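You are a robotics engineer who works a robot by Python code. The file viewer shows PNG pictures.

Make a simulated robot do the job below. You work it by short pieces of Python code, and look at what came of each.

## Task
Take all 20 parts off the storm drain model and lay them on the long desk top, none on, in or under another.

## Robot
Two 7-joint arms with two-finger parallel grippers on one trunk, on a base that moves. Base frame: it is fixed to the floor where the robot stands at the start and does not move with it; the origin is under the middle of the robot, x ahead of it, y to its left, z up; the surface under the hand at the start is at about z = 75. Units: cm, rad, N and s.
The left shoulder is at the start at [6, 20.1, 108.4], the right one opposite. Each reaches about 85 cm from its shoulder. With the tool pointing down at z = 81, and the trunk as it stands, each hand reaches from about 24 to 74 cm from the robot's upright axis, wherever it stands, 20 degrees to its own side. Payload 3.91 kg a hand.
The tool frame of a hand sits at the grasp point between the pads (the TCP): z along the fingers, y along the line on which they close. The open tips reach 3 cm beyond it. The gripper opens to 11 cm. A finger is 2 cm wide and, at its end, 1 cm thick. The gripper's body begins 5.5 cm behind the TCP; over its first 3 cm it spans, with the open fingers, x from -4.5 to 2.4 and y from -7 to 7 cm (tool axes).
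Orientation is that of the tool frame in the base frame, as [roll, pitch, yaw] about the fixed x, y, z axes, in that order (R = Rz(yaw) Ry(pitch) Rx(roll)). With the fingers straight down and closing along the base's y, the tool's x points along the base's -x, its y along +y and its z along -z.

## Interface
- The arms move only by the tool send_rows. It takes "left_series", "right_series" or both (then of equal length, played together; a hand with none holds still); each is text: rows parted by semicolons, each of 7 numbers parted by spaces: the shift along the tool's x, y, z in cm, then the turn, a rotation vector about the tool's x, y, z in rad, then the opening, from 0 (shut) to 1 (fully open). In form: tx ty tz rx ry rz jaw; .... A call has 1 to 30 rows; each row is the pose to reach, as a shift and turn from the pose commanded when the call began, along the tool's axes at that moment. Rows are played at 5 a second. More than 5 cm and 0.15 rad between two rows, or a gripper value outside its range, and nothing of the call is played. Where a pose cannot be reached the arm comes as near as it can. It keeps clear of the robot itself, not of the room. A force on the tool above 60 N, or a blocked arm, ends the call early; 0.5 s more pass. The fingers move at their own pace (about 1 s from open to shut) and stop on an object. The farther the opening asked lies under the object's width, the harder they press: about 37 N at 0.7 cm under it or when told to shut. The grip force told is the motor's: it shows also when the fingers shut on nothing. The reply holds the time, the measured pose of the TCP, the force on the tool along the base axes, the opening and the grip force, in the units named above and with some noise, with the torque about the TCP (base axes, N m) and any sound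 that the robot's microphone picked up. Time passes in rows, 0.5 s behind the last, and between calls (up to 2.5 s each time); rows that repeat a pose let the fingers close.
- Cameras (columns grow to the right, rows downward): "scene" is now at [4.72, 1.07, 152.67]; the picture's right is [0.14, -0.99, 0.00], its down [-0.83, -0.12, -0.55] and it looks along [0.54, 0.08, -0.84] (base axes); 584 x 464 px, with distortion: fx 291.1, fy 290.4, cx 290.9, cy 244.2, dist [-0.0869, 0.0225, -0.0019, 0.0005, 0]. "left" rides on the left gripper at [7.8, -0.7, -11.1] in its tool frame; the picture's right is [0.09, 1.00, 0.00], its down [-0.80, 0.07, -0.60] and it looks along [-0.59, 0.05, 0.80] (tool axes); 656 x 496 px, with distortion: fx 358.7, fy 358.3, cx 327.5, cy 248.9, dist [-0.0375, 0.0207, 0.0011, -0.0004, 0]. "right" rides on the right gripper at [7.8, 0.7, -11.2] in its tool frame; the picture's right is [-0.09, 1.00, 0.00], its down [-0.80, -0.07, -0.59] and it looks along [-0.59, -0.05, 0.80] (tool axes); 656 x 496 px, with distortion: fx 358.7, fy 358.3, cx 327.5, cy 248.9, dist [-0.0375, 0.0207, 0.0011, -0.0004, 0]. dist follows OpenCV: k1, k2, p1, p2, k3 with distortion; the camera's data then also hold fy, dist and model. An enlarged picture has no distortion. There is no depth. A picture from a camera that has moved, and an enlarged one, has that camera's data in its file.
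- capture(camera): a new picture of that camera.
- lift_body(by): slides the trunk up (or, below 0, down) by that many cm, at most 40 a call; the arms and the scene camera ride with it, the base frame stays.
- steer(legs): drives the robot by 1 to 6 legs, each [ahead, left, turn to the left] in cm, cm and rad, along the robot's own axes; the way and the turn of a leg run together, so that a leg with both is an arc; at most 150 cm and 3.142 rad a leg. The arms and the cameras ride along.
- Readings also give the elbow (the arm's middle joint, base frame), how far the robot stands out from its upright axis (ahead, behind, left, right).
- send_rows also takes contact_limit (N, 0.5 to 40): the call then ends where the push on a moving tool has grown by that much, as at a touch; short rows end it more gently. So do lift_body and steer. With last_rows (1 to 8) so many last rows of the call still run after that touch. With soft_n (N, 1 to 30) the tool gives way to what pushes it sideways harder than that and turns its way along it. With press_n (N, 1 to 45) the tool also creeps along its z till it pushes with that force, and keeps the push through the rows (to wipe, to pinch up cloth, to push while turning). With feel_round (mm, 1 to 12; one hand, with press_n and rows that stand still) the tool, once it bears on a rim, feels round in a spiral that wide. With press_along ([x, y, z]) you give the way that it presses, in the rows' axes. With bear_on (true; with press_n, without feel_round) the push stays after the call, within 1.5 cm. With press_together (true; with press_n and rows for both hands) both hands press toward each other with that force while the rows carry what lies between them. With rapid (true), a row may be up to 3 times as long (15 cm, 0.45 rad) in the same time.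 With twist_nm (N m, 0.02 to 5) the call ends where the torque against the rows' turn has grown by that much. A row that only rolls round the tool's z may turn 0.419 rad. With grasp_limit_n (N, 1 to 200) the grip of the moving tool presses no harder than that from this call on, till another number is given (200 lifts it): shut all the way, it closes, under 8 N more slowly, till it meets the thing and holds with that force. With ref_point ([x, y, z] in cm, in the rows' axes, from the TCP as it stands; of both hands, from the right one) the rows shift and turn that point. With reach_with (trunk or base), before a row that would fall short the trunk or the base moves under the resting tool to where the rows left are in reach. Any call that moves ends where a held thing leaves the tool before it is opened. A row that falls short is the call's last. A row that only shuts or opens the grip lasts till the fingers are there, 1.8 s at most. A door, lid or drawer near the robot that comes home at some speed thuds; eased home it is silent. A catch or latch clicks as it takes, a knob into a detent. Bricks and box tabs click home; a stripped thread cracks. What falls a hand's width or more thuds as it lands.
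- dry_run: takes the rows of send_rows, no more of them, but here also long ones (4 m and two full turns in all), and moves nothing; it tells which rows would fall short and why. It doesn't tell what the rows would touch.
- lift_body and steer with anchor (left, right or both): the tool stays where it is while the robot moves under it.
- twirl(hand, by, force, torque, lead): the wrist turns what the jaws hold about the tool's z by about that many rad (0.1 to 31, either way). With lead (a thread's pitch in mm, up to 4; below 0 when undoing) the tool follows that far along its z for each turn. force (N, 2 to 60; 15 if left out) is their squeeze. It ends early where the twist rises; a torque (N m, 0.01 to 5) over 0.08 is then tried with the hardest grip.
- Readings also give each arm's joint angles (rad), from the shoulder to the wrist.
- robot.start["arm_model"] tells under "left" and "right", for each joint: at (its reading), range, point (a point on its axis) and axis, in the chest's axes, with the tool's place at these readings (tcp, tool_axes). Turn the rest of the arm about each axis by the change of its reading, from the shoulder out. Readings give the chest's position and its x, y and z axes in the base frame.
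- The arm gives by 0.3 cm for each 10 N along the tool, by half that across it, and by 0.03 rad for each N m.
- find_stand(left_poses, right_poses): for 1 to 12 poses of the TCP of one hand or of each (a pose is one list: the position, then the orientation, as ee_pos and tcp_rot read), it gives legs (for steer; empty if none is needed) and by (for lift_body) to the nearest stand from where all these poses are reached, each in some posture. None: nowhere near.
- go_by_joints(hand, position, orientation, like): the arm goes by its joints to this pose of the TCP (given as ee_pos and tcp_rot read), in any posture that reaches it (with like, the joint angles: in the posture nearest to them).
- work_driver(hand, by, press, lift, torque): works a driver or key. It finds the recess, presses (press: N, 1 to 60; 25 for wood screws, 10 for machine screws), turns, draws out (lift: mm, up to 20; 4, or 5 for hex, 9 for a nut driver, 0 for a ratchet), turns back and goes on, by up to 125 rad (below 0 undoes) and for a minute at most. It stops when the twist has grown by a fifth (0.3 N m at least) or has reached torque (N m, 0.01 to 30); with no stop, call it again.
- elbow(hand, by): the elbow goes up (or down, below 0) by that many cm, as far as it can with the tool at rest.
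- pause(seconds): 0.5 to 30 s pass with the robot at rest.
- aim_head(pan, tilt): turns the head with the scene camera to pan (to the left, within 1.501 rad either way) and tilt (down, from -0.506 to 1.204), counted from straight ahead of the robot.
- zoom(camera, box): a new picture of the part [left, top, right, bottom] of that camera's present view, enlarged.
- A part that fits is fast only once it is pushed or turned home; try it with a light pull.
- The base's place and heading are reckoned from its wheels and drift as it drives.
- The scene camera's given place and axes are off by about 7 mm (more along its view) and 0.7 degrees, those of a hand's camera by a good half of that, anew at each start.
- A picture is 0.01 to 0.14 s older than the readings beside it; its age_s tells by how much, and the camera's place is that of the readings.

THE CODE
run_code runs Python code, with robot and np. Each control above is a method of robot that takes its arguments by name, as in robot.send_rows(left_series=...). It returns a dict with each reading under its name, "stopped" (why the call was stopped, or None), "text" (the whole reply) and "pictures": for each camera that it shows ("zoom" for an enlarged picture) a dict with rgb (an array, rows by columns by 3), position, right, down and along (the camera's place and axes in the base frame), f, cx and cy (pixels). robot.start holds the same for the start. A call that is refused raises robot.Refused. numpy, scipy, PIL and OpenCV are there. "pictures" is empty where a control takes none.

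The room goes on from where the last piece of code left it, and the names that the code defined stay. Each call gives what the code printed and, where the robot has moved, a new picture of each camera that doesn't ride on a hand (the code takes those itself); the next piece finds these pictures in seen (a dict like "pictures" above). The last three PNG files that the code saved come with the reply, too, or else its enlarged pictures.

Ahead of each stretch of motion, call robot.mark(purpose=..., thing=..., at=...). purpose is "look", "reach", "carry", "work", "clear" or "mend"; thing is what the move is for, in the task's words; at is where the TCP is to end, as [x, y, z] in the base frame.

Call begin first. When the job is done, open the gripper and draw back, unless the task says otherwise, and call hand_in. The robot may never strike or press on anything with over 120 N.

Request:
begin()

```text
The code runs in /workdir/runs/start0.
clock: 0.0
left_ee_pos: [50.35, 29.42, 107.65]
left_tcp_rot: [3.141, -0.001, 3.141]
left_contact_force: [0.4, 0.4, -0.5]
left_ft_torque: [-0.03, -0.02, 0.01]
left_grip_width: 11.02
left_grasp_force: 0.0
left_joint angles: [0.028, 0.435, -0.023, 1.421, -0.354, 1.286, 0.052]
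left_elbow: [20.51, 30.88, 136.7]
right_ee_pos: [42.62, -13.43, 111.89]
right_tcp_rot: [-3.141, 0.0, 3.141]
right_contact_force: [0.5, 0.2, -0.8]
right_ft_torque: [-0.03, 0.02, 0.01]
right_grip_width: 10.99
right_grasp_force: 0.0
right_joint angles: [0.103, 0.36, 0.623, 1.655, -0.518, 1.401, 0.653]
right_elbow: [17.74, -32.08, 137.74]
trunk travel left (down, up): [-52.8, 6.2]
robot x, y, heading: [0.05, -0.15, 0.002]
stands out: [54.9, 28.7, 37.2, 39.8]
chest position: [0.08, 0.09, 108.38]
chest axes: [[1.0, 0.0, -0.0019], [0.0, 1.0, -0.0002], [0.0019, 0.0002, 1.0]]
head pan, tilt: [0.138, 0.986]
at 0 s; pictures: scene
```

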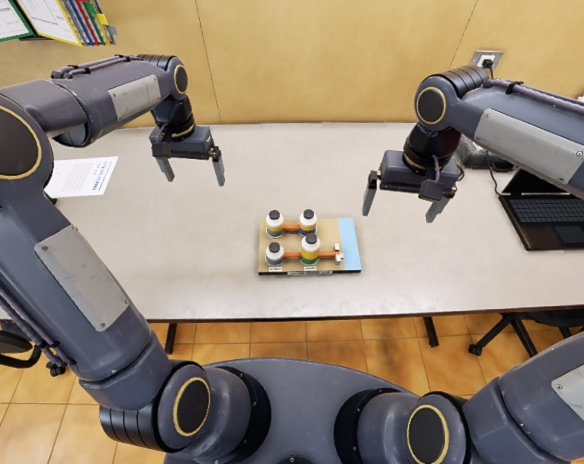

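```python
from PIL import Image
import cv2
print(robot.start.keys())
r=robot.zoom(camera="scene",box=[250,195,370,290])
z=r['pictures']['zoom'];print({k:v for k,v in z.items() if k!='rgb'},z['rgb'].shape)
Image.fromarray(z['rgb']).save('z.png')
for c in ['left','right']:
    r=robot.capture(camera=c); p=r['pictures'][c]; Image.fromarray(p['rgb']).save(c+'.png');print({k:v for k,v in p.items() if k!='rgb'})
print(r['text'])
```

```text
dict_keys(['stopped', 'text', 'clock', 'left_ee_pos', 'left_tcp_rot', 'left_contact_force', 'left_ft_torque', 'left_grip_width', 'left_grasp_force', 'left_joint angles', 'left_elbow', 'right_ee_pos', 'right_tcp_rot', 'right_contact_force', 'right_ft_torque', 'right_grip_width', 'right_grasp_force', 'right_joint angles', 'right_elbow', 'trunk travel left (down, up)', 'robot x, y, heading', 'stands out', 'chest position', 'chest axes', 'head pan, tilt', 'pictures', 'arm_model'])
{'position': array([  4.72,   1.07, 152.67]), 'right': array([ 0.1382, -0.9904,  0.    ]), 'down': array([-0.8273, -0.1154, -0.5497]), 'along': array([ 0.5444,  0.076 , -0.8354]), 'f': 1400.6, 'cx': 198.8, 'cy': 239.0, 'age_s': 0.112} (462, 584, 3)
{'position': array([ 42.82,  28.78, 118.69]), 'right': array([-8.770e-02,  9.961e-01, -6.000e-04]), 'down': array([0.802 , 0.0709, 0.593 ]), 'along': array([ 0.5908,  0.0515, -0.8052]), 'f': 358.7, 'cx': 327.5, 'cy': 248.9, 'fy': 358.3, 'dist': array([-0.0375,  0.0207,  0.0011, -0.0004,  0.    ]), 'model': 'radial', 'age_s': 0.096}
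{'position': array([ 34.59, -12.63, 123.01]), 'right': array([ 8.98e-02,  9.96e-01, -1.00e-04]), 'down': array([ 0.8016, -0.0722,  0.5934]), 'along': array([ 0.591 , -0.0533, -0.8048]), 'f': 358.7, 'cx': 327.5, 'cy': 248.9, 'fy': 358.3, 'dist': array([-0.0375,  0.0207,  0.0011, -0.0004,  0.    ]), 'model': 'radial', 'age_s': 0.122}
taken
at 0 s; pictures: z.png, left.png, right.png
```

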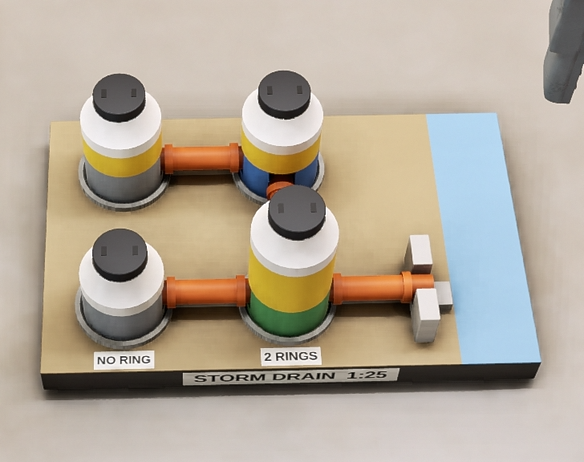

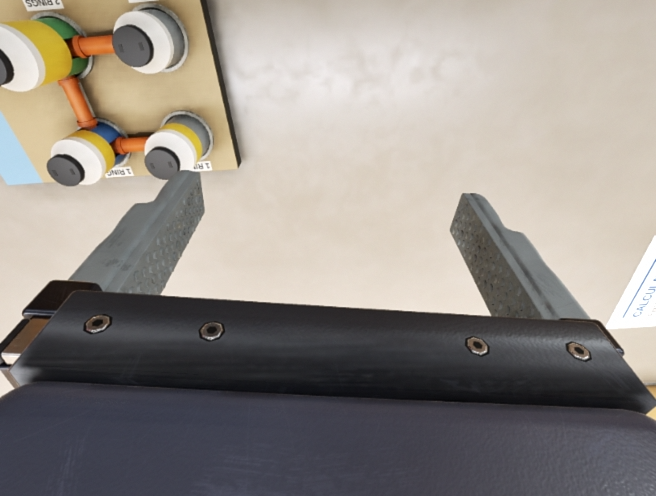

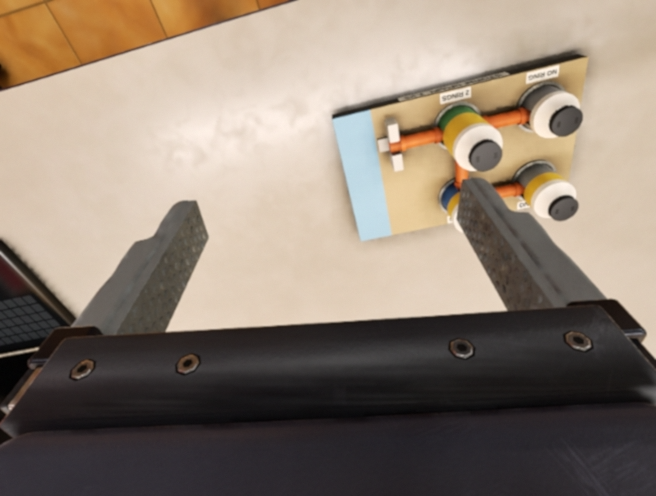

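```python
P={}
def zm(cam,box,name):
    r=robot.zoom(camera=cam,box=box); p=r['pictures']['zoom']; P[name]=p
    im=Image.fromarray(p['rgb']); im=im.resize((im.width*2,im.height*2),Image.LANCZOS); im.save(name+'.png'); print(name,{k:v for k,v in p.items() if k!='rgb'},p['rgb'].shape); return p
zm('scene',[255,200,355,280],'s0')
zm('left',[0,0,255,195],'l0')
zm('right',[355,50,605,240],'r0')
print(robot.start['arm_model'])
```

```text
s0 {'position': array([  4.72,   1.07, 152.67]), 'right': array([ 0.1382, -0.9904,  0.    ]), 'down': array([-0.8273, -0.1154, -0.5497]), 'along': array([ 0.5444,  0.076 , -0.8354]), 'f': 1668.6, 'cx': 210.4, 'cy': 255.0, 'age_s': 0.112} (462, 584, 3)
l0 {'position': array([ 42.82,  28.78, 118.69]), 'right': array([-8.770e-02,  9.961e-01, -6.000e-04]), 'down': array([0.802 , 0.0709, 0.593 ]), 'along': array([ 0.5908,  0.0515, -0.8052]), 'f': 899.7, 'cx': 836.5, 'cy': 637.2, 'age_s': 0.096} (502, 656, 3)
r0 {'position': array([ 34.59, -12.63, 123.01]), 'right': array([ 8.98e-02,  9.96e-01, -1.00e-04]), 'down': array([ 0.8016, -0.0722,  0.5934]), 'along': array([ 0.591 , -0.0533, -0.8048]), 'f': 921.4, 'cx': -70.8, 'cy': 523.3, 'age_s': 0.122} (502, 656, 3)
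{'left': {'at': [0.02723, 0.43546, -0.02321, 1.42, -0.35465, 1.28561, 0.05236], 'range': [[-2.25147, 2.25147], [-1.46608, 2.05949], [-2.56563, 2.56563], [0.03491, 2.6529], [-2.86234, 2.86234], [-2.00713, 2.00713], [-3.00197, 3.00197]], 'point': [[5.82, 14.6, -15.08], [5.8, 20.12, 0.04], [10.05, 23.38, 8.64], [19.99, 30.98, 28.72], [29.57, 30.48, 25.94], [49.92, 29.41, 20.03], [49.94, 29.42, 13.03]], 'axis': [[-0.0018, 0.3427, 0.9395], [-0.0265, 0.9391, -0.3426], [-0.42, -0.3215, -0.8487], [-0.0475, 0.9417, -0.3332], [-0.9591, 0.0502, 0.2786], [0.0524, 0.9986, 0.0003], [-0.0029, -0.0002, 1.0]], 'slides': [False, False, False, False, False, False, False], 'tcp': [49.97, 29.42, -0.47], 'tool_axes': [[-1.0, 0.0, -0.0029], [0.0, 1.0, 0.0002], [0.0029, 0.0002, -1.0]]}, 'right': {'at': [0.1021, 0.35867, 0.62326, 1.6551, -0.51889, 1.40063, 0.65293], 'range': [[-2.25147, 2.25147], [-1.46608, 2.05949], [-2.56563, 2.56563], [0.03491, 2.6529], [-2.86234, 2.86234], [-2.00713, 2.00713], [-3.00197, 3.00197]], 'point': [[5.82, -14.64, -15.09], [5.8, -20.17, 0.03], [9.32, -23.76, 8.83], [17.55, -32.16, 29.36], [25.37, -26.19, 27.7], [42.0, -13.5, 24.17], [42.03, -13.49, 17.17]], 'axis': [[0.0018, 0.3431, -0.9393], [0.1013, 0.9344, 0.3415], [0.3476, -0.3549, 0.8679], [-0.4618, 0.7408, 0.4879], [0.7839, 0.5982, -0.1663], [-0.6069, 0.7948, -0.0013], [0.0032, 0.0008, -1.0]], 'slides': [False, False, False, False, False, False, False], 'tcp': [42.07, -13.48, 3.67], 'tool_axes': [[-1.0, 0.0008, -0.0032], [0.0008, 1.0, 0.0008], [0.0032, 0.0008, -1.0]]}}
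at 0 s; pictures: s0.png, l0.png, r0.png
```

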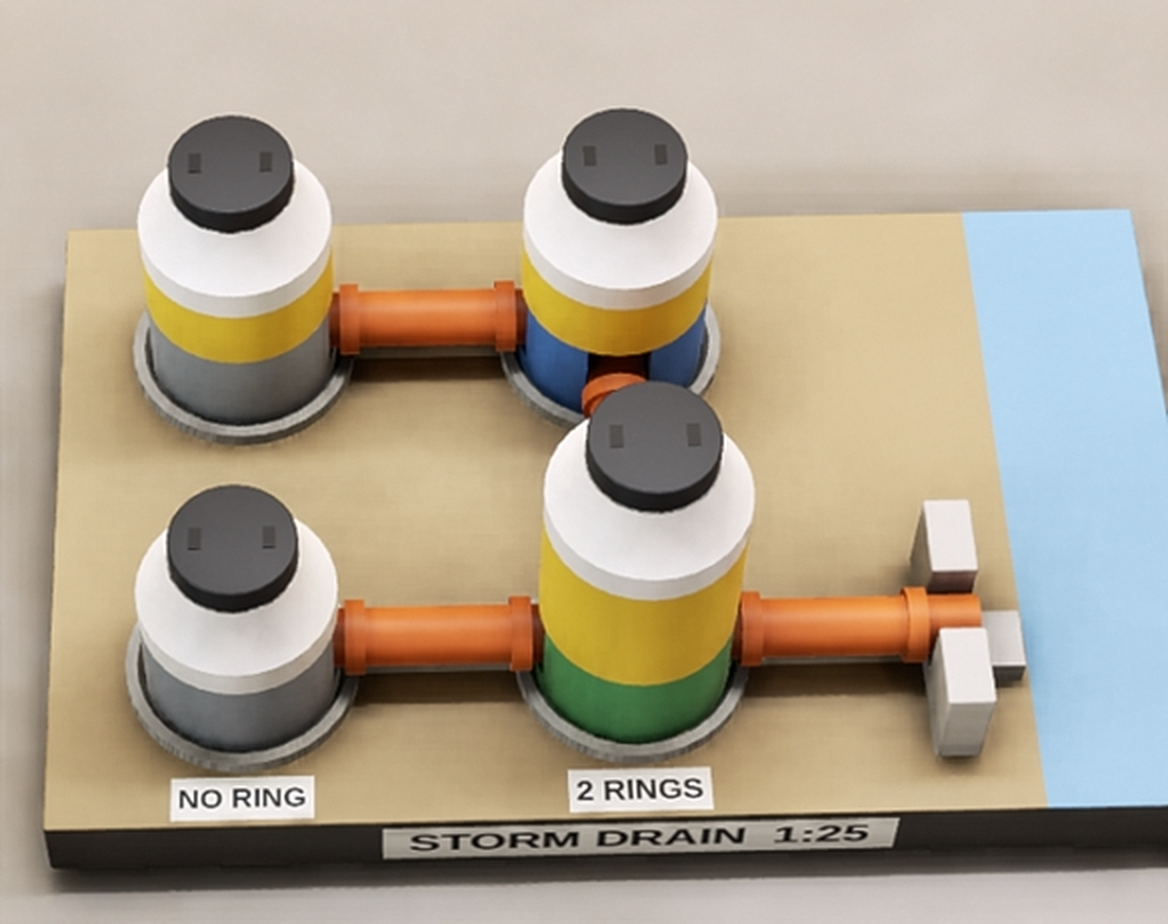

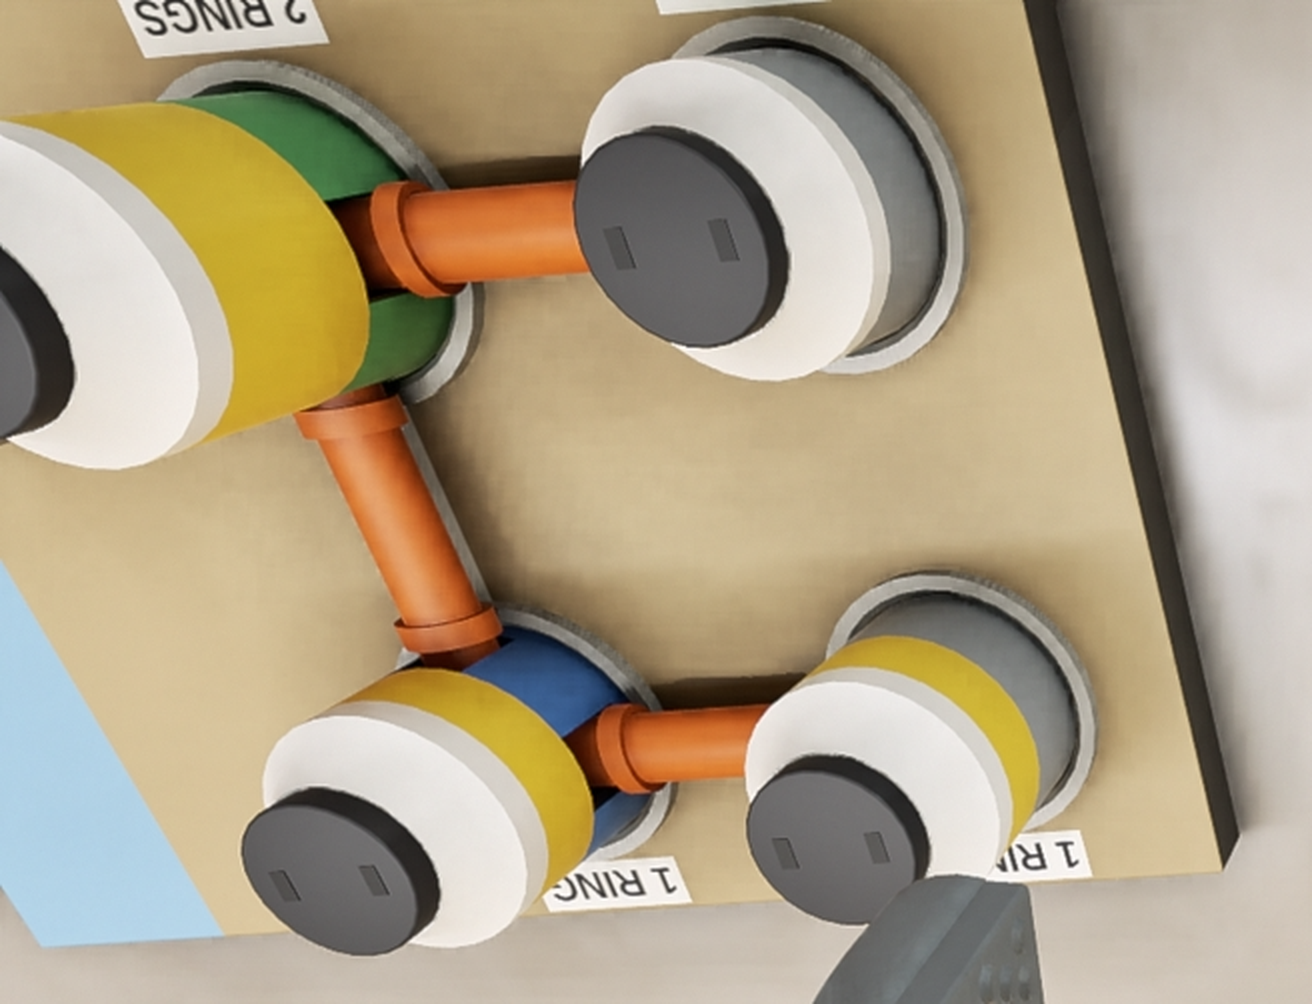

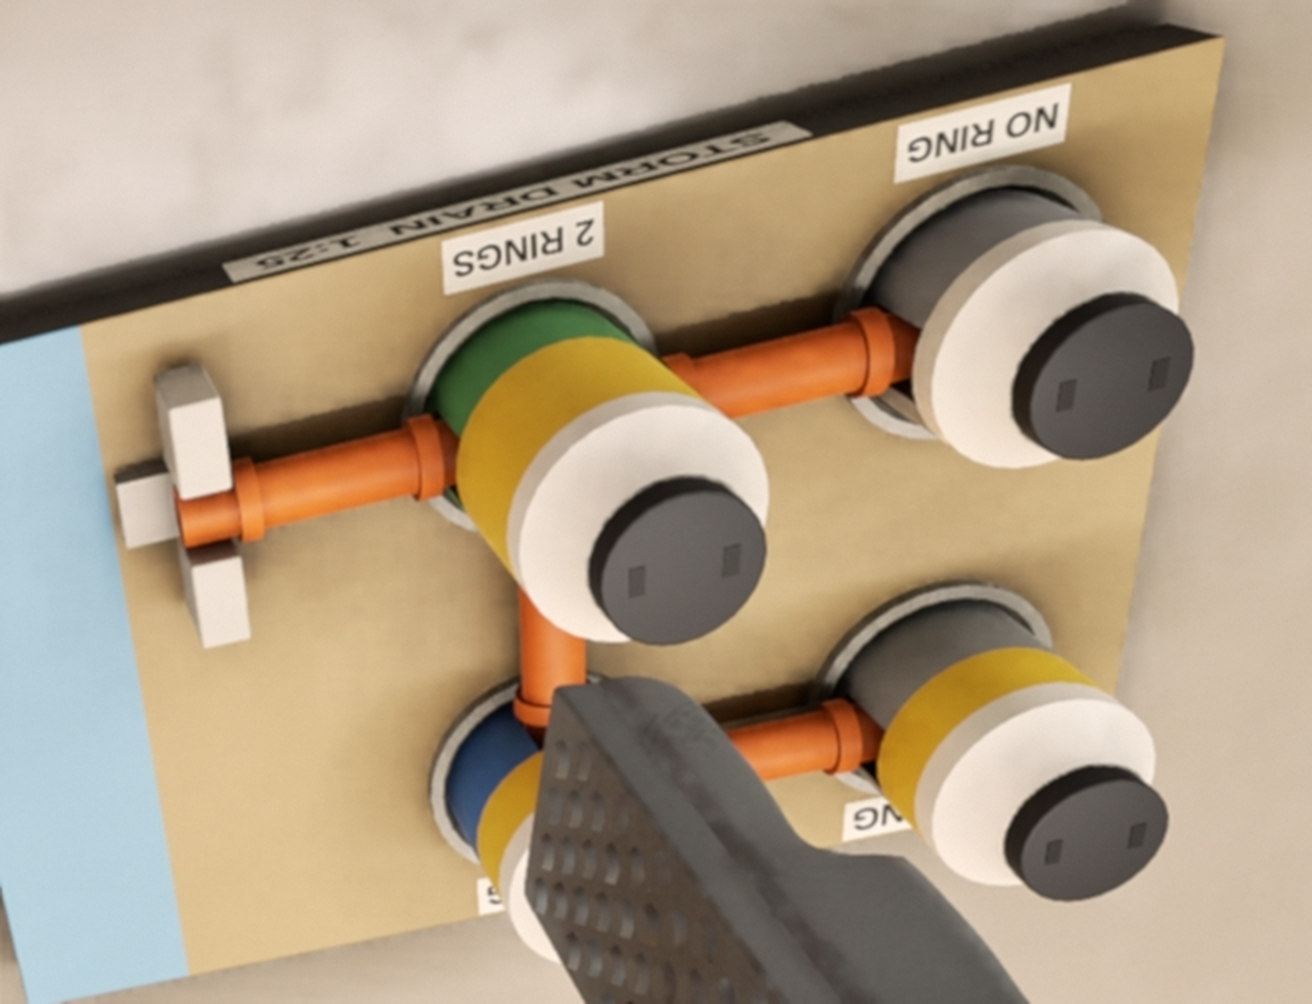

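```python
from scipy.spatial.transform import Rotation as Rot
from scipy.optimize import least_squares
np.set_printoptions(precision=2,suppress=True,linewidth=160)
def camR(p):
    R=np.array([p['right'],p['down'],p['along']],float)
    U,_,Vt=np.linalg.svd(R); return U@Vt
def ray(p,u,v,s=2):
    u=(u+.5)/s-.5; v=(v+.5)/s-.5
    d=camR(p).T@np.array([(u-p['cx'])/p['f'],(v-p['cy'])/p.get('fy',p['f']),1]); return np.array(p['position'],float),d/np.linalg.norm(d)
def proj(p,X,s=2):
    X=np.atleast_2d(X); c=(X-p['position'])@camR(p).T
    x=c[:,0]/c[:,2];y=c[:,1]/c[:,2]
    if 'dist' in p:
        k1,k2,p1,p2,k3=p['dist'];r2=x*x+y*y;k=1+k1*r2+k2*r2**2+k3*r2**3
        x,y=x*k+2*p1*x*y+p2*(r2+2*x*x),y*k+p1*(r2+2*y*y)+2*p2*x*y
    return (np.c_[x*p['f']+p['cx'],y*p.get('fy',p['f'])+p['cy']]+.5)*s-.5
def tri(obs):
    A=np.zeros((3,3));b=np.zeros(3);rs=[ray(p,*uv) for p,uv in obs]
    for o,d in rs:
        M=np.eye(3)-np.outer(d,d);A+=M;b+=M@o
    X=np.linalg.solve(A,b); return X,[np.linalg.norm(np.cross(X-o,d)) for o,d in rs]
def onz(p,u,v,z,s=2):
    o,d=ray(p,u,v,s); return o+d*(z-o[2])/d[2]
obs={
'A1':{'s0':(194,539),'l0':(723,240),'r0':(1159,374)},
'A2':{'s0':(269,537),'l0':(620,248),'r0':(1066,395)},
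'B1':{'s0':(616,436),'r0':(731,560)},
'B2':{'s0':(694,434),'r0':(637,581)},
'C1':{'s0':(194,163),'l0':(877,847),'r0':(1137,835)},
'C2':{'s0':(266,162),'l0':(786,853),'r0':(1053,852)},
'D1':{'s0':(589,156),'l0':(374,880)},
'D2':{'s0':(661,154),'l0':(284,886)},
'bFL':{'s0':(69,231),'l0':(1221,870)},
'bFR':{'s0':(1130,209),'l0':(42,946)},
'bNL':{'s0':(45,829),'r0':(1223,38)},
'bwF':{'s0':(963,212),'l0':(222,935),'r0':(188,974)},
'bwN':{'s0':(1047,806),'r0':(80,326)},
'bl1':{'s0':(171,779),'r0':(1064,141)},
'bl2':{'s0':(314,776),'r0':(895,182),'l0':(661,13)},
'bl3':{'s0':(314,818),'r0':(899,125)},
'bl4':{'s0':(170,821),'r0':(1071,84)},
'bm1':{'s0':(568,770),'r0':(603,256),'l0':(328,42)},
'bm2':{'s0':(711,767),'r0':(445,294),'l0':(147,57)},
'bm3':{'s0':(715,809),'r0':(443,240)},
'bm4':{'s0':(570,812),'r0':(603,202)},
}
for k,o in obs.items():
    X,e=tri([(P[c],uv) for c,uv in o.items()]);print(k,X,np.array(e))
def adj(p,c):
    q=dict(p);R=camR(p);q['position']=p['position']+R.T@c[:3];R2=Rot.from_rotvec(c[3:]).as_matrix()@R
    q['right'],q['down'],q['along']=R2;return q
cams=['s0','l0','r0'];keys=list(obs)
X0=np.array([tri([(P[c],uv) for c,uv in obs[k].items()])[0] for k in keys])
sig={'s0':np.r_[.4,.4,.7,[.007]*3],'l0':np.r_[.25,.25,.4,[.005]*3],'r0':np.r_[.25,.25,.4,[.005]*3]}
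def res(x):
    C={c:x[6*i:6*i+6] for i,c in enumerate(cams)};X=x[19:].reshape(-1,3);r=[C[c]/sig[c] for c in cams]
    Q={c:adj(P[c],C[c]) for c in cams}
    for k,Xk in zip(keys,X):
        for c,uv in obs[k].items(): r.append((proj(Q[c],Xk)[0]-uv)/1.5)
        if k[0]=='b': r.append([(Xk[2]-x[18])/.03])
    return np.concatenate(r)
s=least_squares(res,np.r_[np.zeros(18),77,X0.ravel()])
print(s.cost,s.x[:18].reshape(3,6)*[1,1,1,57,57,57],s.x[18])
XX=dict(zip(keys,s.x[19:].reshape(-1,3)))
for k in keys:print(k,XX[k])
cov=np.linalg.inv(s.jac.T@s.jac);print(np.sqrt(np.diag(cov))[18:25])
CC={'scene':s.x[:6],'left':s.x[6:12],'right':s.x[12:18]}
```

```text
A1 [48.21 13.   83.83] [0.31 0.09 0.3 ]
A2 [48.5  11.21 83.82] [0.31 0.11 0.3 ]
B1 [49.4   2.8  88.67] [0.26 0.26]
B2 [49.61  1.01 88.8 ] [0.26 0.26]
C1 [58.15 14.59 85.92] [0.2  0.14 0.25]
C2 [58.45 12.79 85.9 ] [0.22 0.16 0.26]
D1 [59.91  4.42 85.46] [0.09 0.09]
D2 [60.21  2.58 85.45] [0.1 0.1]
bFL [61.96 19.26 77.22] [0.03 0.03]
bFR [ 66.89 -10.79  77.06] [0.18 0.18]
bNL [43.12 16.22 77.52] [0.33 0.33]
bwF [65.96 -5.81 77.51] [0.24 0.22 0.24]
bwN [46.82 -8.8  78.21] [0.32 0.32]
bl1 [44.87 13.28 77.71] [0.33 0.33]
bl2 [45.5   9.81 77.46] [0.34 0.33 0.1 ]
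bl3 [44.2   9.48 77.81] [0.32 0.32]
bl4 [43.71 13.11 77.66] [0.34 0.34]
bm1 [46.53  3.41 77.47] [0.36 0.34 0.12]
bm2 [47.09 -0.18 77.41] [0.38 0.34 0.15]
bm3 [45.62 -0.52 78.23] [0.34 0.34]
bm4 [45.19  3.09 77.96] [0.34 0.34]
8.17927303596449 [[-0.5  -0.28  0.8   0.09 -0.09 -0.38]
 [ 0.05  0.03 -0.26  0.11 -0.08  0.06]
 [-0.26 -0.09  0.06 -0.17 -0.25  0.1 ]] 77.5443612532136
A1 [48.15 13.1  83.88]
A2 [48.43 11.31 83.87]
B1 [49.67  3.13 87.99]
B2 [49.93  1.33 88.05]
C1 [58.1  14.68 85.91]
C2 [58.39 12.88 85.89]
D1 [59.68  4.72 85.89]
D2 [59.97  2.91 85.89]
bFL [61.86 19.4  77.55]
bFR [ 66.57 -10.32  77.54]
bNL [43.08 16.38 77.53]
bwF [65.84 -5.66 77.55]
bwN [47.   -8.58 77.54]
bl1 [44.89 13.51 77.54]
bl2 [45.43  9.92 77.55]
bl3 [44.24  9.73 77.54]
bl4 [43.71 13.32 77.54]
bm1 [46.45  3.53 77.56]
bm2 [47.01 -0.03 77.54]
bm3 [45.8  -0.23 77.55]
bm4 [45.28  3.36 77.54]
[0.49 0.27 0.2  0.43 0.27 0.19 0.43]
at 0 s; pictures: none, as the robot has not moved
```

```python
from PIL import ImageDraw
Q={'s0':adj(P['s0'],CC['scene']),'l0':adj(P['l0'],CC['left']),'r0':adj(P['r0'],CC['right'])}
ctr={k:((XX[k+'1']+XX[k+'2'])/2) for k in 'ABCD'};print(ctr)
def circ(c,r,z,n=120):
    t=np.linspace(0,2*np.pi,n);return np.c_[c[0]+r*np.cos(t),c[1]+r*np.sin(t),np.full(n,z)]
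def fitc(c,pts,r0,z0,free=False):
    def f(x):
        cc=c[:2]+(x[2:4] if free else 0)
        return [np.linalg.norm(onz(Q[n],u,v,x[1])[:2]-cc)-x[0] for n,u,v in pts]
    s=least_squares(f,[r0,z0]+([0,0] if free else []));return s.x,np.round(s.fun,2)
A,B,C,D=[ctr[k] for k in 'ABCD']
print('lid top A',fitc(A,[('s0',232,484),('s0',167,538),('s0',298,538),('s0',232,594),('l0',574,205),('l0',771,272),('r0',1194,355),('r0',1085,460),('r0',1028,405)],1.6,83.9))
print('lid bot A',fitc(A,[('s0',234,612),('l0',790,262),('l0',665,126),('r0',1013,395),('r0',1125,292),('s0',169,560)],1.6,83.2))
print('cone shoulder A',fitc(A,[('s0',236,676),('s0',136,592),('s0',338,590),('l0',873,260),('r0',928,380),('r0',1095,229),('l0',770,380),('r0',1010,467)],2.5,81.2))
print('cone bot A',fitc(A,[('s0',238,694),('l0',890,260),('r0',912,375),('r0',1080,220),('s0',139,610)],2.5,80.5))
print('cone bot B',fitc(B,[('s0',648,600),('l0',232,370),('r0',507,530),('r0',655,393),('s0',544,510)],2.5,84.5))
print('ring bot B',fitc(B,[('s0',640,685),('l0',369,320),('r0',457,465),('r0',590,337),('s0',539,600)],2.5,80.5))
print('cone bot C',fitc(C,[('s0',238,318),('l0',865,668),('r0',1055,683),('r0',915,810),('s0',141,240)],2.5,82.5))
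print('ring bot C',fitc(C,[('s0',240,362),('l0',895,636),('r0',1020,648),('r0',879,770),('l0',1039,780),('s0',146,285)],2.5,80.5))
print('socket top outer A',fitc(A,[('s0',126,660),('s0',240,762),('l0',765,19),('l0',962,230),('r0',1020,170)],3,78))
for uv in [(52,869),(600,856),(1160,843)]:
    print([onz(Q['s0'],*uv,z) for z in (75,75.5,76)])
for uv in [(1240,832),(1058,5)]:
    print([onz(Q['l0'],*uv,z) for z in (75,75.5,76)])
print(tri([(Q['s0'],(52,869)),(Q['r0'],(1169,24))]))
# pipes
print('collar BA near B',tri([(Q['s0'],(521,633)),(Q['l0'],(417,239))]))
print('collar CD near D',tri([(Q['s0'],(506,316)),(Q['l0'],(629,749))]))
print('collar AB near A',tri([(Q['s0'],(353,637)),(Q['r0'],(873,352))]))
print('collar out near B',tri([(Q['s0'],(752,628)),(Q['r0'],(424,458))]))
print('collar out far',tri([(Q['s0'],(915,625)),(Q['r0'],(248,500))]))
print('collar CD near C',tri([(Q['s0'],(349,319)),(Q['r0'],(843,736))]))
print('wall',tri([(Q['s0'],(938,630)),(Q['r0'],(232,489))]),tri([(Q['s0'],(997,701)),(Q['r0'],(167,408))]),tri([(Q['s0'],(923,501)),(Q['r0'],(250,638))]),tri([(Q['s0'],(977,570)),(Q['r0'],(191,563))]))
sc=adj(robot.start['pictures']['scene'],CC['scene'])
im=Image.fromarray(sc['rgb']).resize((1752,1392),Image.LANCZOS);d=ImageDraw.Draw(im)
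for x in range(30,111,10):
    for y in range(-60,71,10):
        u,v=proj(sc,np.array([x,y,75.6]),3)[0];d.ellipse([u-2,v-2,u+2,v+2],fill='red');d.text((u+3,v),f'{x},{y}',fill='blue')
im.save('grid.png')
```

```text
{'A': array([48.29, 12.2 , 83.88]), 'B': array([49.8 ,  2.23, 88.02]), 'C': array([58.25, 13.78, 85.9 ]), 'D': array([59.82,  3.81, 85.89])}
lid top A (array([ 1.6 , 83.82]), array([ 0.02, -0.03,  0.03, -0.02, -0.01,  0.  ,  0.  , -0.  ,  0.02]))
lid bot A (array([ 1.61, 83.06]), array([ 0.01,  0.02,  0.03, -0.06,  0.03, -0.04]))
cone shoulder A (array([ 2.52, 81.5 ]), array([-0.03, -0.03,  0.02, -0.03,  0.06, -0.01,  0.01,  0.01]))
cone bot A (array([ 2.49, 80.58]), array([-0.01, -0.01,  0.01,  0.01, -0.01]))
cone bot B (array([ 2.47, 84.64]), array([-0.03,  0.05, -0.  , -0.04,  0.02]))
ring bot B (array([ 2.49, 80.64]), array([-0.04,  0.06, -0.  , -0.03,  0.01]))
cone bot C (array([ 2.49, 82.63]), array([ 0.01, -0.02, -0.01,  0.  ,  0.01]))
ring bot C (array([ 2.51, 80.69]), array([-0.  ,  0.01, -0.01,  0.  , -0.  , -0.  ]))
socket top outer A (array([ 3.  , 78.04]), array([ 0.01, -0.01, -0.02,  0.02,  0.  ]))
[array([43.23, 16.51, 75.  ]), array([42.98, 16.41, 75.5 ]), array([42.74, 16.31, 76.  ])]
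[array([45.45,  2.51, 75.  ]), array([45.19,  2.5 , 75.5 ]), array([44.93,  2.5 , 76.  ])]
[array([ 47.72, -11.85,  75.  ]), array([ 47.45, -11.76,  75.5 ]), array([ 47.17, -11.67,  76.  ])]
[array([61.94, 19.36, 75.  ]), array([61.72, 19.47, 75.5 ]), array([61.5 , 19.58, 76.  ])]
[array([44.76, 16.67, 75.  ]), array([44.73, 16.81, 75.5 ]), array([44.71, 16.95, 76.  ])]
(array([43.09, 16.46, 75.3 ]), [np.float64(0.012003740226471996), np.float64(0.012003740226476012)])
collar BA near B (array([49.39,  5.11, 79.16]), [np.float64(0.01545711328124263), np.float64(0.015457113281239986)])
collar CD near D (array([59.3 ,  6.67, 79.23]), [np.float64(0.028863125810831187), np.float64(0.02886312581084179)])
collar AB near A (array([48.6 ,  9.35, 79.38]), [np.float64(0.03838589375010088), np.float64(0.03838589375009668)])
collar out near B (array([50.19, -0.69, 79.37]), [np.float64(0.03448130161482004), np.float64(0.0344813016148146)])
collar out far (array([50.88, -4.81, 79.29]), [np.float64(0.040775438325649616), np.float64(0.04077543832565644)])
collar CD near C (array([58.49, 10.88, 79.44]), [np.float64(0.021383559036161005), np.float64(0.02138355903615113)])
wall (array([50.3 , -5.33, 80.08]), [np.float64(0.02401494935962268), np.float64(0.024014949359617878)]) (array([48.22, -6.88, 80.34]), [np.float64(0.0251350093128976), np.float64(0.025135009312886175)]) (array([54.09, -4.76, 80.16]), [np.float64(0.007444294448262388), np.float64(0.00744429444826045)]) (array([52.  , -6.24, 80.32]), [np.float64(0.046403247097977364), np.float64(0.046403247097986926)])
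at 0 s; pictures: grid.png
```

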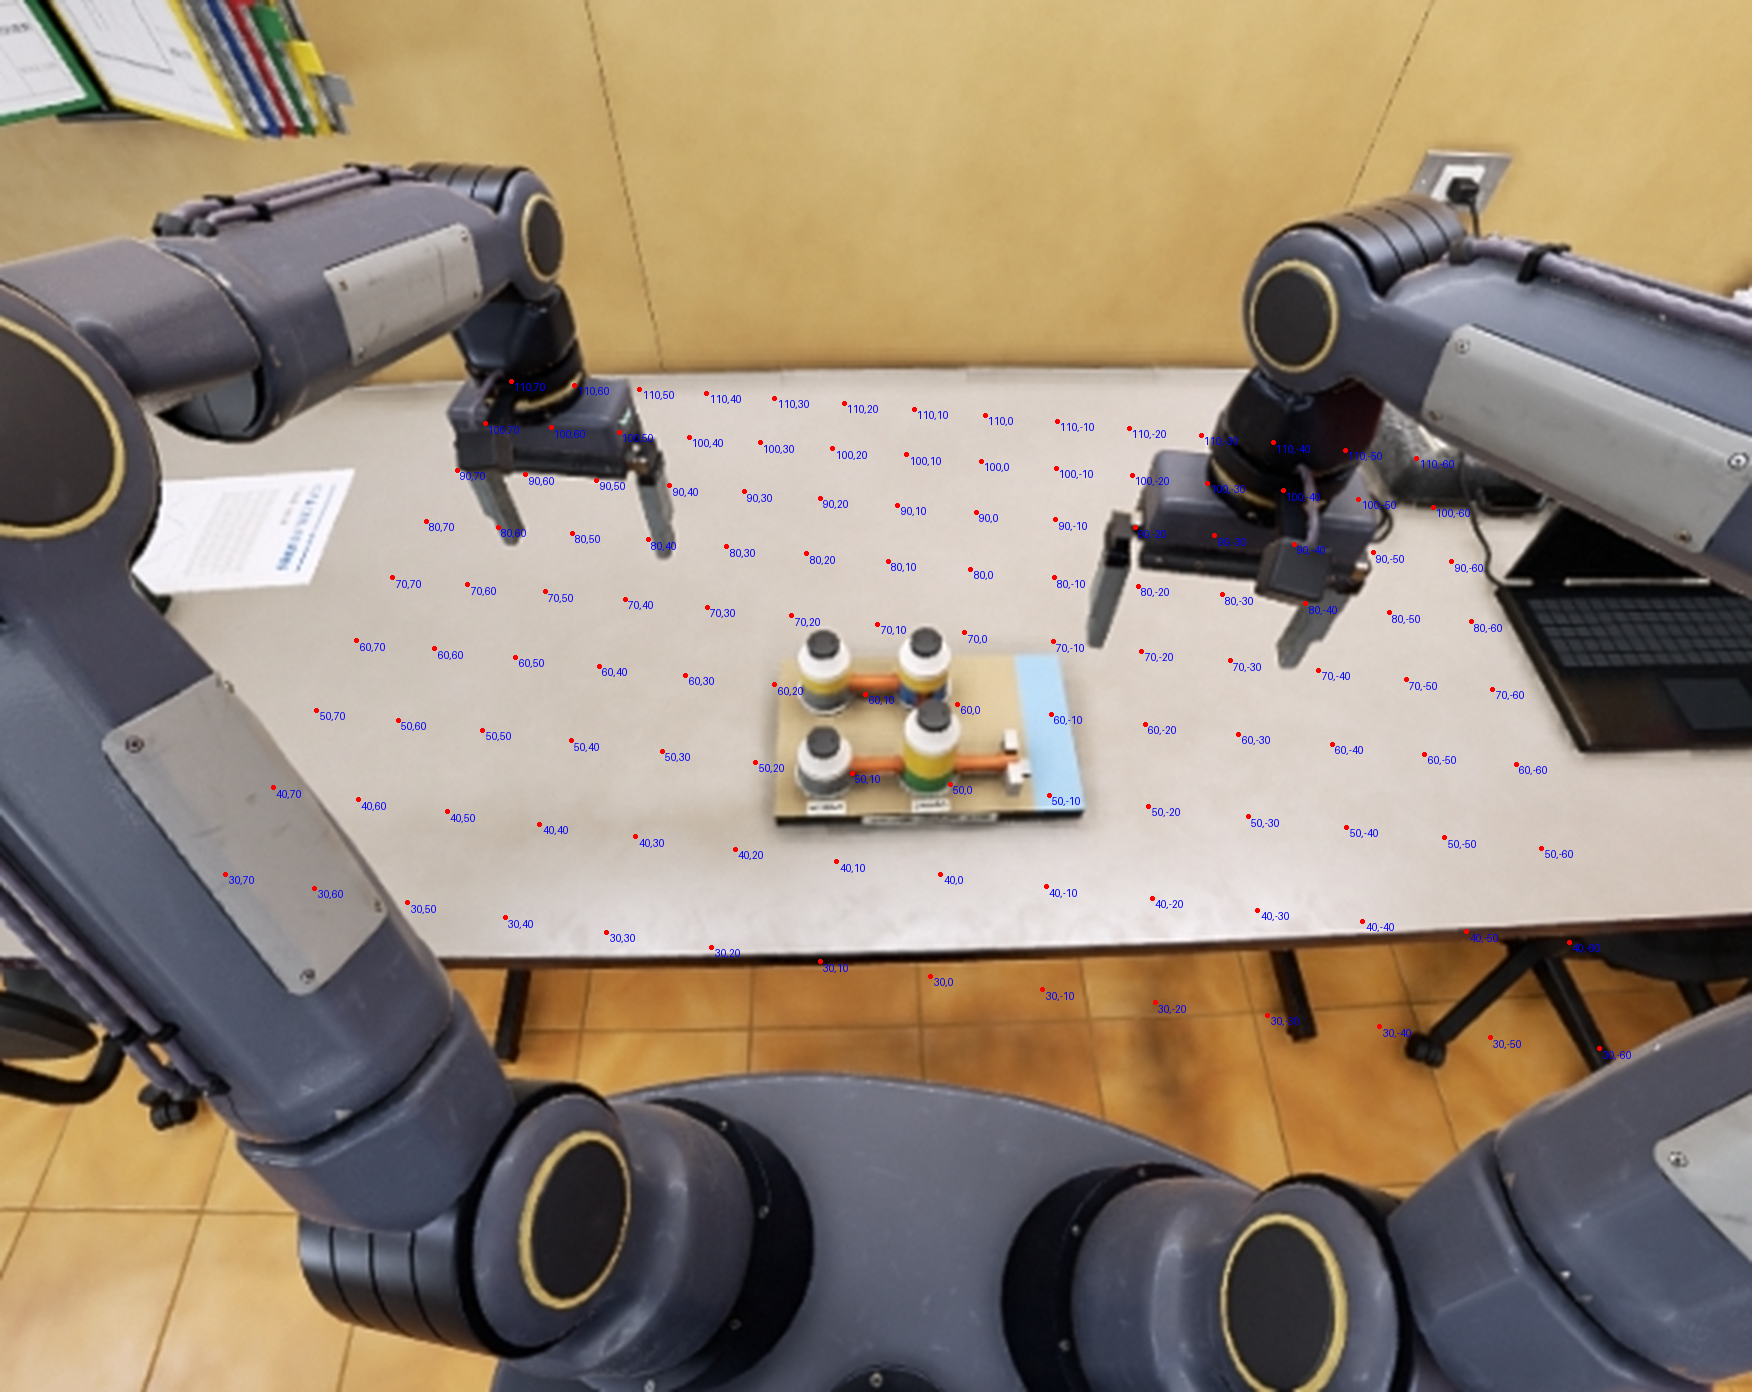

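```python
YAW=np.radians(9.1)
U=np.array([np.cos(YAW),np.sin(YAW),0]);V=np.array([-np.sin(YAW),np.cos(YAW),0]);Z=np.array([0,0,1.])
S={'last':robot.start,'jaw':{'left':11.,'right':11.}}
def Rdown(yaw): return Rot.from_euler('z',yaw)*Rot.from_euler('xyz',[np.pi,0,np.pi])
def pose(h,r=None):
    r=r or S['last'];return np.array(r[h+'_ee_pos'],float),Rot.from_euler('xyz',r[h+'_tcp_rot'])
def show(h,r,tag=''):
    p,R=pose(h,r);e=(R*Rdown(0).inv()).as_rotvec()
    extra=[l for l in r['text'].split('\n') if any(w in l.lower() for w in('sound','short','heard','thud','click'))]
    print(tag,'t',r['clock'],'pos',p,'rot',np.degrees(e),'F',r[h+'_contact_force'],'w',r[h+'_grip_width'],'gf',r[h+'_grasp_force'],'stop',r['stopped'],extra)
def rows_text(h,poses):
    p0,R0=pose(h);out=[]
    for p,R,w in poses:
        t=R0.inv().apply(p-p0);rv=(R0.inv()*R).as_rotvec()
        out.append(' '.join(f'{a:.4f}' for a in [*t,*rv,min(1,max(0,w/11))]))
    return '; '.join(out)
def send(h,poses,tag='',**kw):
    r=robot.send_rows(**{h+'_series':rows_text(h,poses)},**kw);S['last']=r;S['jaw'][h]=poses[-1][2];show(h,r,tag);return r
def jaw(h,w,tag='jaw',**kw):
    r=robot.send_rows(**{h+'_series':f'0 0 0 0 0 0 {w/11:.4f}'},**kw);S['last']=r;S['jaw'][h]=w;show(h,r,tag);return r
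def smooth(wps,rad=4.):
    wps=[np.array(w,float) for w in wps];pts=[wps[0]];n=len(wps)
    rads=rad if hasattr(rad,'__len__') else [rad]*(n-2)
    for i in range(1,n-1):
        a,b,c=wps[i-1:i+2];la=np.linalg.norm(b-a);lc=np.linalg.norm(c-b)
        rr=rads[i-1];ra,rc=rr if hasattr(rr,'__len__') else (min(rr,la/2),min(rr,lc/2))
        s=b+(a-b)/la*ra;e=b+(c-b)/lc*rc
        for t in np.linspace(0,1,25): pts.append((1-t)**2*s+2*t*(1-t)*b+t*t*e)
    pts.append(wps[-1]);pts=np.array(pts);s=np.r_[0,np.cumsum(np.linalg.norm(np.diff(pts,axis=0),axis=1))]
    return pts,s
def sstep(x): x=np.clip(x,0,1);return x*x*(3-2*x)
def plan(h,wps,yaw,w=None,rad=4.,vmax=21.,acc=22.,turn=(0.1,0.9),wspan=(0.15,0.6)):
    p0,R0=pose(h);pts,s=smooth([p0]+list(wps),rad);L=s[-1];R1=Rdown(yaw);rv=(R1*R0.inv()).as_rotvec()
    w0=S['jaw'][h];w=w0 if w is None else w
    g=np.linspace(0,L,2001);m=(g[1:]+g[:-1])/2;v=np.minimum(vmax,np.sqrt(2*acc*np.minimum(m,L-m)));T=np.r_[0,np.cumsum(np.diff(g)/v)]
    n=int(np.ceil(T[-1]/.2))
    while True:
        f=np.arange(n+1)/n;ss=np.interp(f*T[-1],T,g)
        x=np.clip((f-turn[0])/(turn[1]-turn[0]),0,1);k=.5*x+.5*sstep(x)
        if np.max(np.diff(k))*np.linalg.norm(rv)<.145:break
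        n+=1
    assert n<=30,n
    return [(np.array([np.interp(ss[i],s,pts[:,j]) for j in range(3)]),Rot.from_rotvec(rv*k[i])*R0,w0+(w-w0)*np.clip((f[i]-wspan[0])/(wspan[1]-wspan[0]),0,1)) for i in range(1,n+1)]
H={}
def cap(h,name,save=True):
    r=robot.capture(camera=h);p=r['pictures'][h];P[name]=p
    if save: Image.fromarray(p['rgb']).resize((p['rgb'].shape[1]*2,p['rgb'].shape[0]*2),Image.LANCZOS).save(name+'.png')
    return p
tgt=np.array([B[0],B[1],93.5])
pl=plan('right',[tgt+Z*7,tgt],YAW,5.2,rad=[(8,5)])
print(len(pl),robot.dry_run(right_series=rows_text('right',pl))['text'])
robot.mark(purpose='reach',thing='lid of the 2-ring manhole',at=[float(B[0]),float(B[1]),90.3])
r=send('right',pl);print(r['text'])
cap('right','r1');print({k:v for k,v in P['r1'].items() if k!='rgb'})
```

```text
12 every row is in reach
 t 3.4 pos [49.58  2.17 93.4 ] rot [-0.18  0.33  9.14] F [-0.1, -1.1, -0.3] w 5.13 gf 0.0 stop None []
clock: 3.4
left_ee_pos: [50.44, 29.55, 107.67]
left_tcp_rot: [-3.14, -0.001, 3.141]
left_contact_force: [-0.4, 0.2, 0.1]
left_ft_torque: [-0.02, -0.04, 0.01]
left_grip_width: 11.02
left_grasp_force: 0.1
left_joint angles: [0.028, 0.435, -0.023, 1.419, -0.354, 1.288, 0.052]
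left_elbow: [19.94, 31.1, 137.11]
right_ee_pos: [49.58, 2.17, 93.4]
right_tcp_rot: [-3.139, -0.006, -2.982]
right_contact_force: [-0.1, -1.1, -0.3]
right_ft_torque: [-0.02, 0.01, 0.0]
right_grip_width: 5.13
right_grasp_force: 0.0
right_joint angles: [-0.187, 0.998, 0.487, 1.428, -0.801, 1.134, 0.831]
right_elbow: [34.04, -21.7, 127.4]
right joints allow a turn about the tool's z of: [3.316, -4.014]
trunk travel left (down, up): [-52.8, 6.2]
robot x, y, heading: [0.05, -0.15, 0.002]
stands out: [54.9, 28.7, 37.3, 28.7]
chest position: [0.13, 0.13, 108.35]
chest axes: [[1.0, 0.0, -0.0023], [0.0, 1.0, -0.0007], [0.0023, 0.0007, 1.0]]
head pan, tilt: [0.138, 0.986]
{'position': array([ 41.7 ,   1.76, 104.79]), 'right': array([-0.07,  1.  , -0.  ]), 'down': array([0.8 , 0.06, 0.59]), 'along': array([ 0.59,  0.04, -0.81]), 'f': 358.7, 'cx': 327.5, 'cy': 248.9, 'fy': 358.3, 'dist': array([-0.04,  0.02,  0.  , -0.  ,  0.  ]), 'model': 'radial', 'age_s': 0.113}
at 3 s; pictures: scene, r1.png
```

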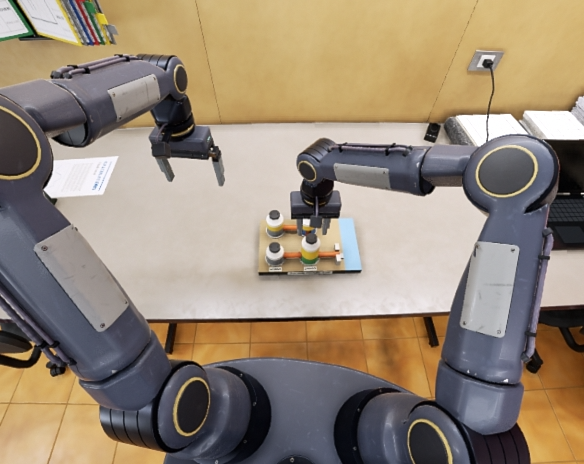

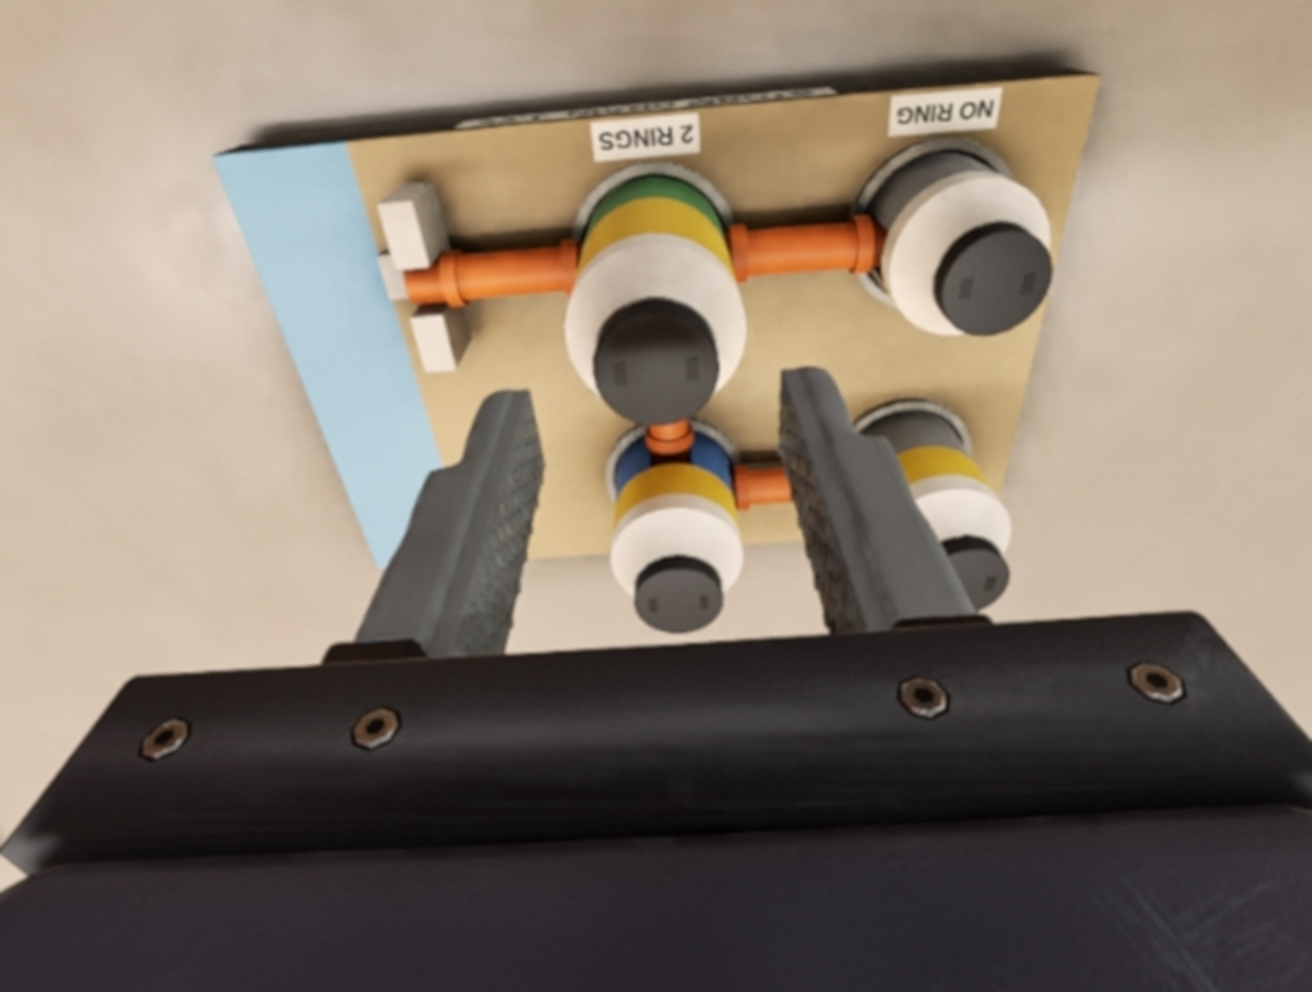

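```python
zm('right',[230,60,550,320],'r1z')
zm('scene',[260,195,360,280],'s1')
ps=[]
for i in range(6):
    r=robot.capture(camera='right');ps.append(r['pictures']['right']['position'])
print(np.array(ps)); print(r.keys())
p,R=pose('right')
tips=np.array([p+R.apply([x,y,3]) for x in(1,-1) for y in (2.565,-2.565)])
print(proj(P['r1'],tips),proj(adj(P['r1'],CC['right']),tips))
print(proj(adj(P['s1'],CC['scene']),tips))
for k in ['A1','A2','B1','B2','D1','D2','bNL','bwN']:print(k,proj(adj(P['r1'],CC['right']),XX[k]))
```

```text
r1z {'position': array([ 41.7 ,   1.76, 104.79]), 'right': array([-0.07,  1.  , -0.  ]), 'down': array([0.8 , 0.06, 0.59]), 'along': array([ 0.59,  0.04, -0.81]), 'f': 679.9, 'cx': 206.6, 'cy': 365.3, 'age_s': 0.113} (502, 656, 3)
s1 {'position': array([  4.78,   1.14, 152.64]), 'right': array([ 0.14, -0.99,  0.  ]), 'down': array([-0.83, -0.12, -0.55]), 'along': array([ 0.54,  0.08, -0.84]), 'f': 1568.0, 'cx': 188.2, 'cy': 267.0, 'age_s': 0.103} (462, 584, 3)
[[ 41.7    1.76 104.79]
 [ 41.7    1.76 104.79]
 [ 41.7    1.76 104.79]
 [ 41.7    1.76 104.79]
 [ 41.7    1.76 104.79]
 [ 41.7    1.76 104.79]]
dict_keys(['stopped', 'text', 'taken', 'pictures'])
[[762.66 353.78]
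 [529.46 373.01]
 [762.82 432.29]
 [545.62 449.  ]] [[772.24 359.79]
 [537.95 378.37]
 [771.41 438.23]
 [553.23 454.46]]
[[501.33 452.33]
 [715.28 446.95]
 [497.27 384.96]
 [708.11 379.71]]
A1 [[1026.48  285.86]]
A2 [[965.26 290.15]]
B1 [[695.23 369.36]]
B2 [[624.17 374.64]]
D1 [[706.75 598.62]]
D2 [[656.1  601.82]]
bNL [[1097.13   79.27]]
bwN [[353.99 145.29]]
at 3 s; pictures: r1z.png, s1.png
```

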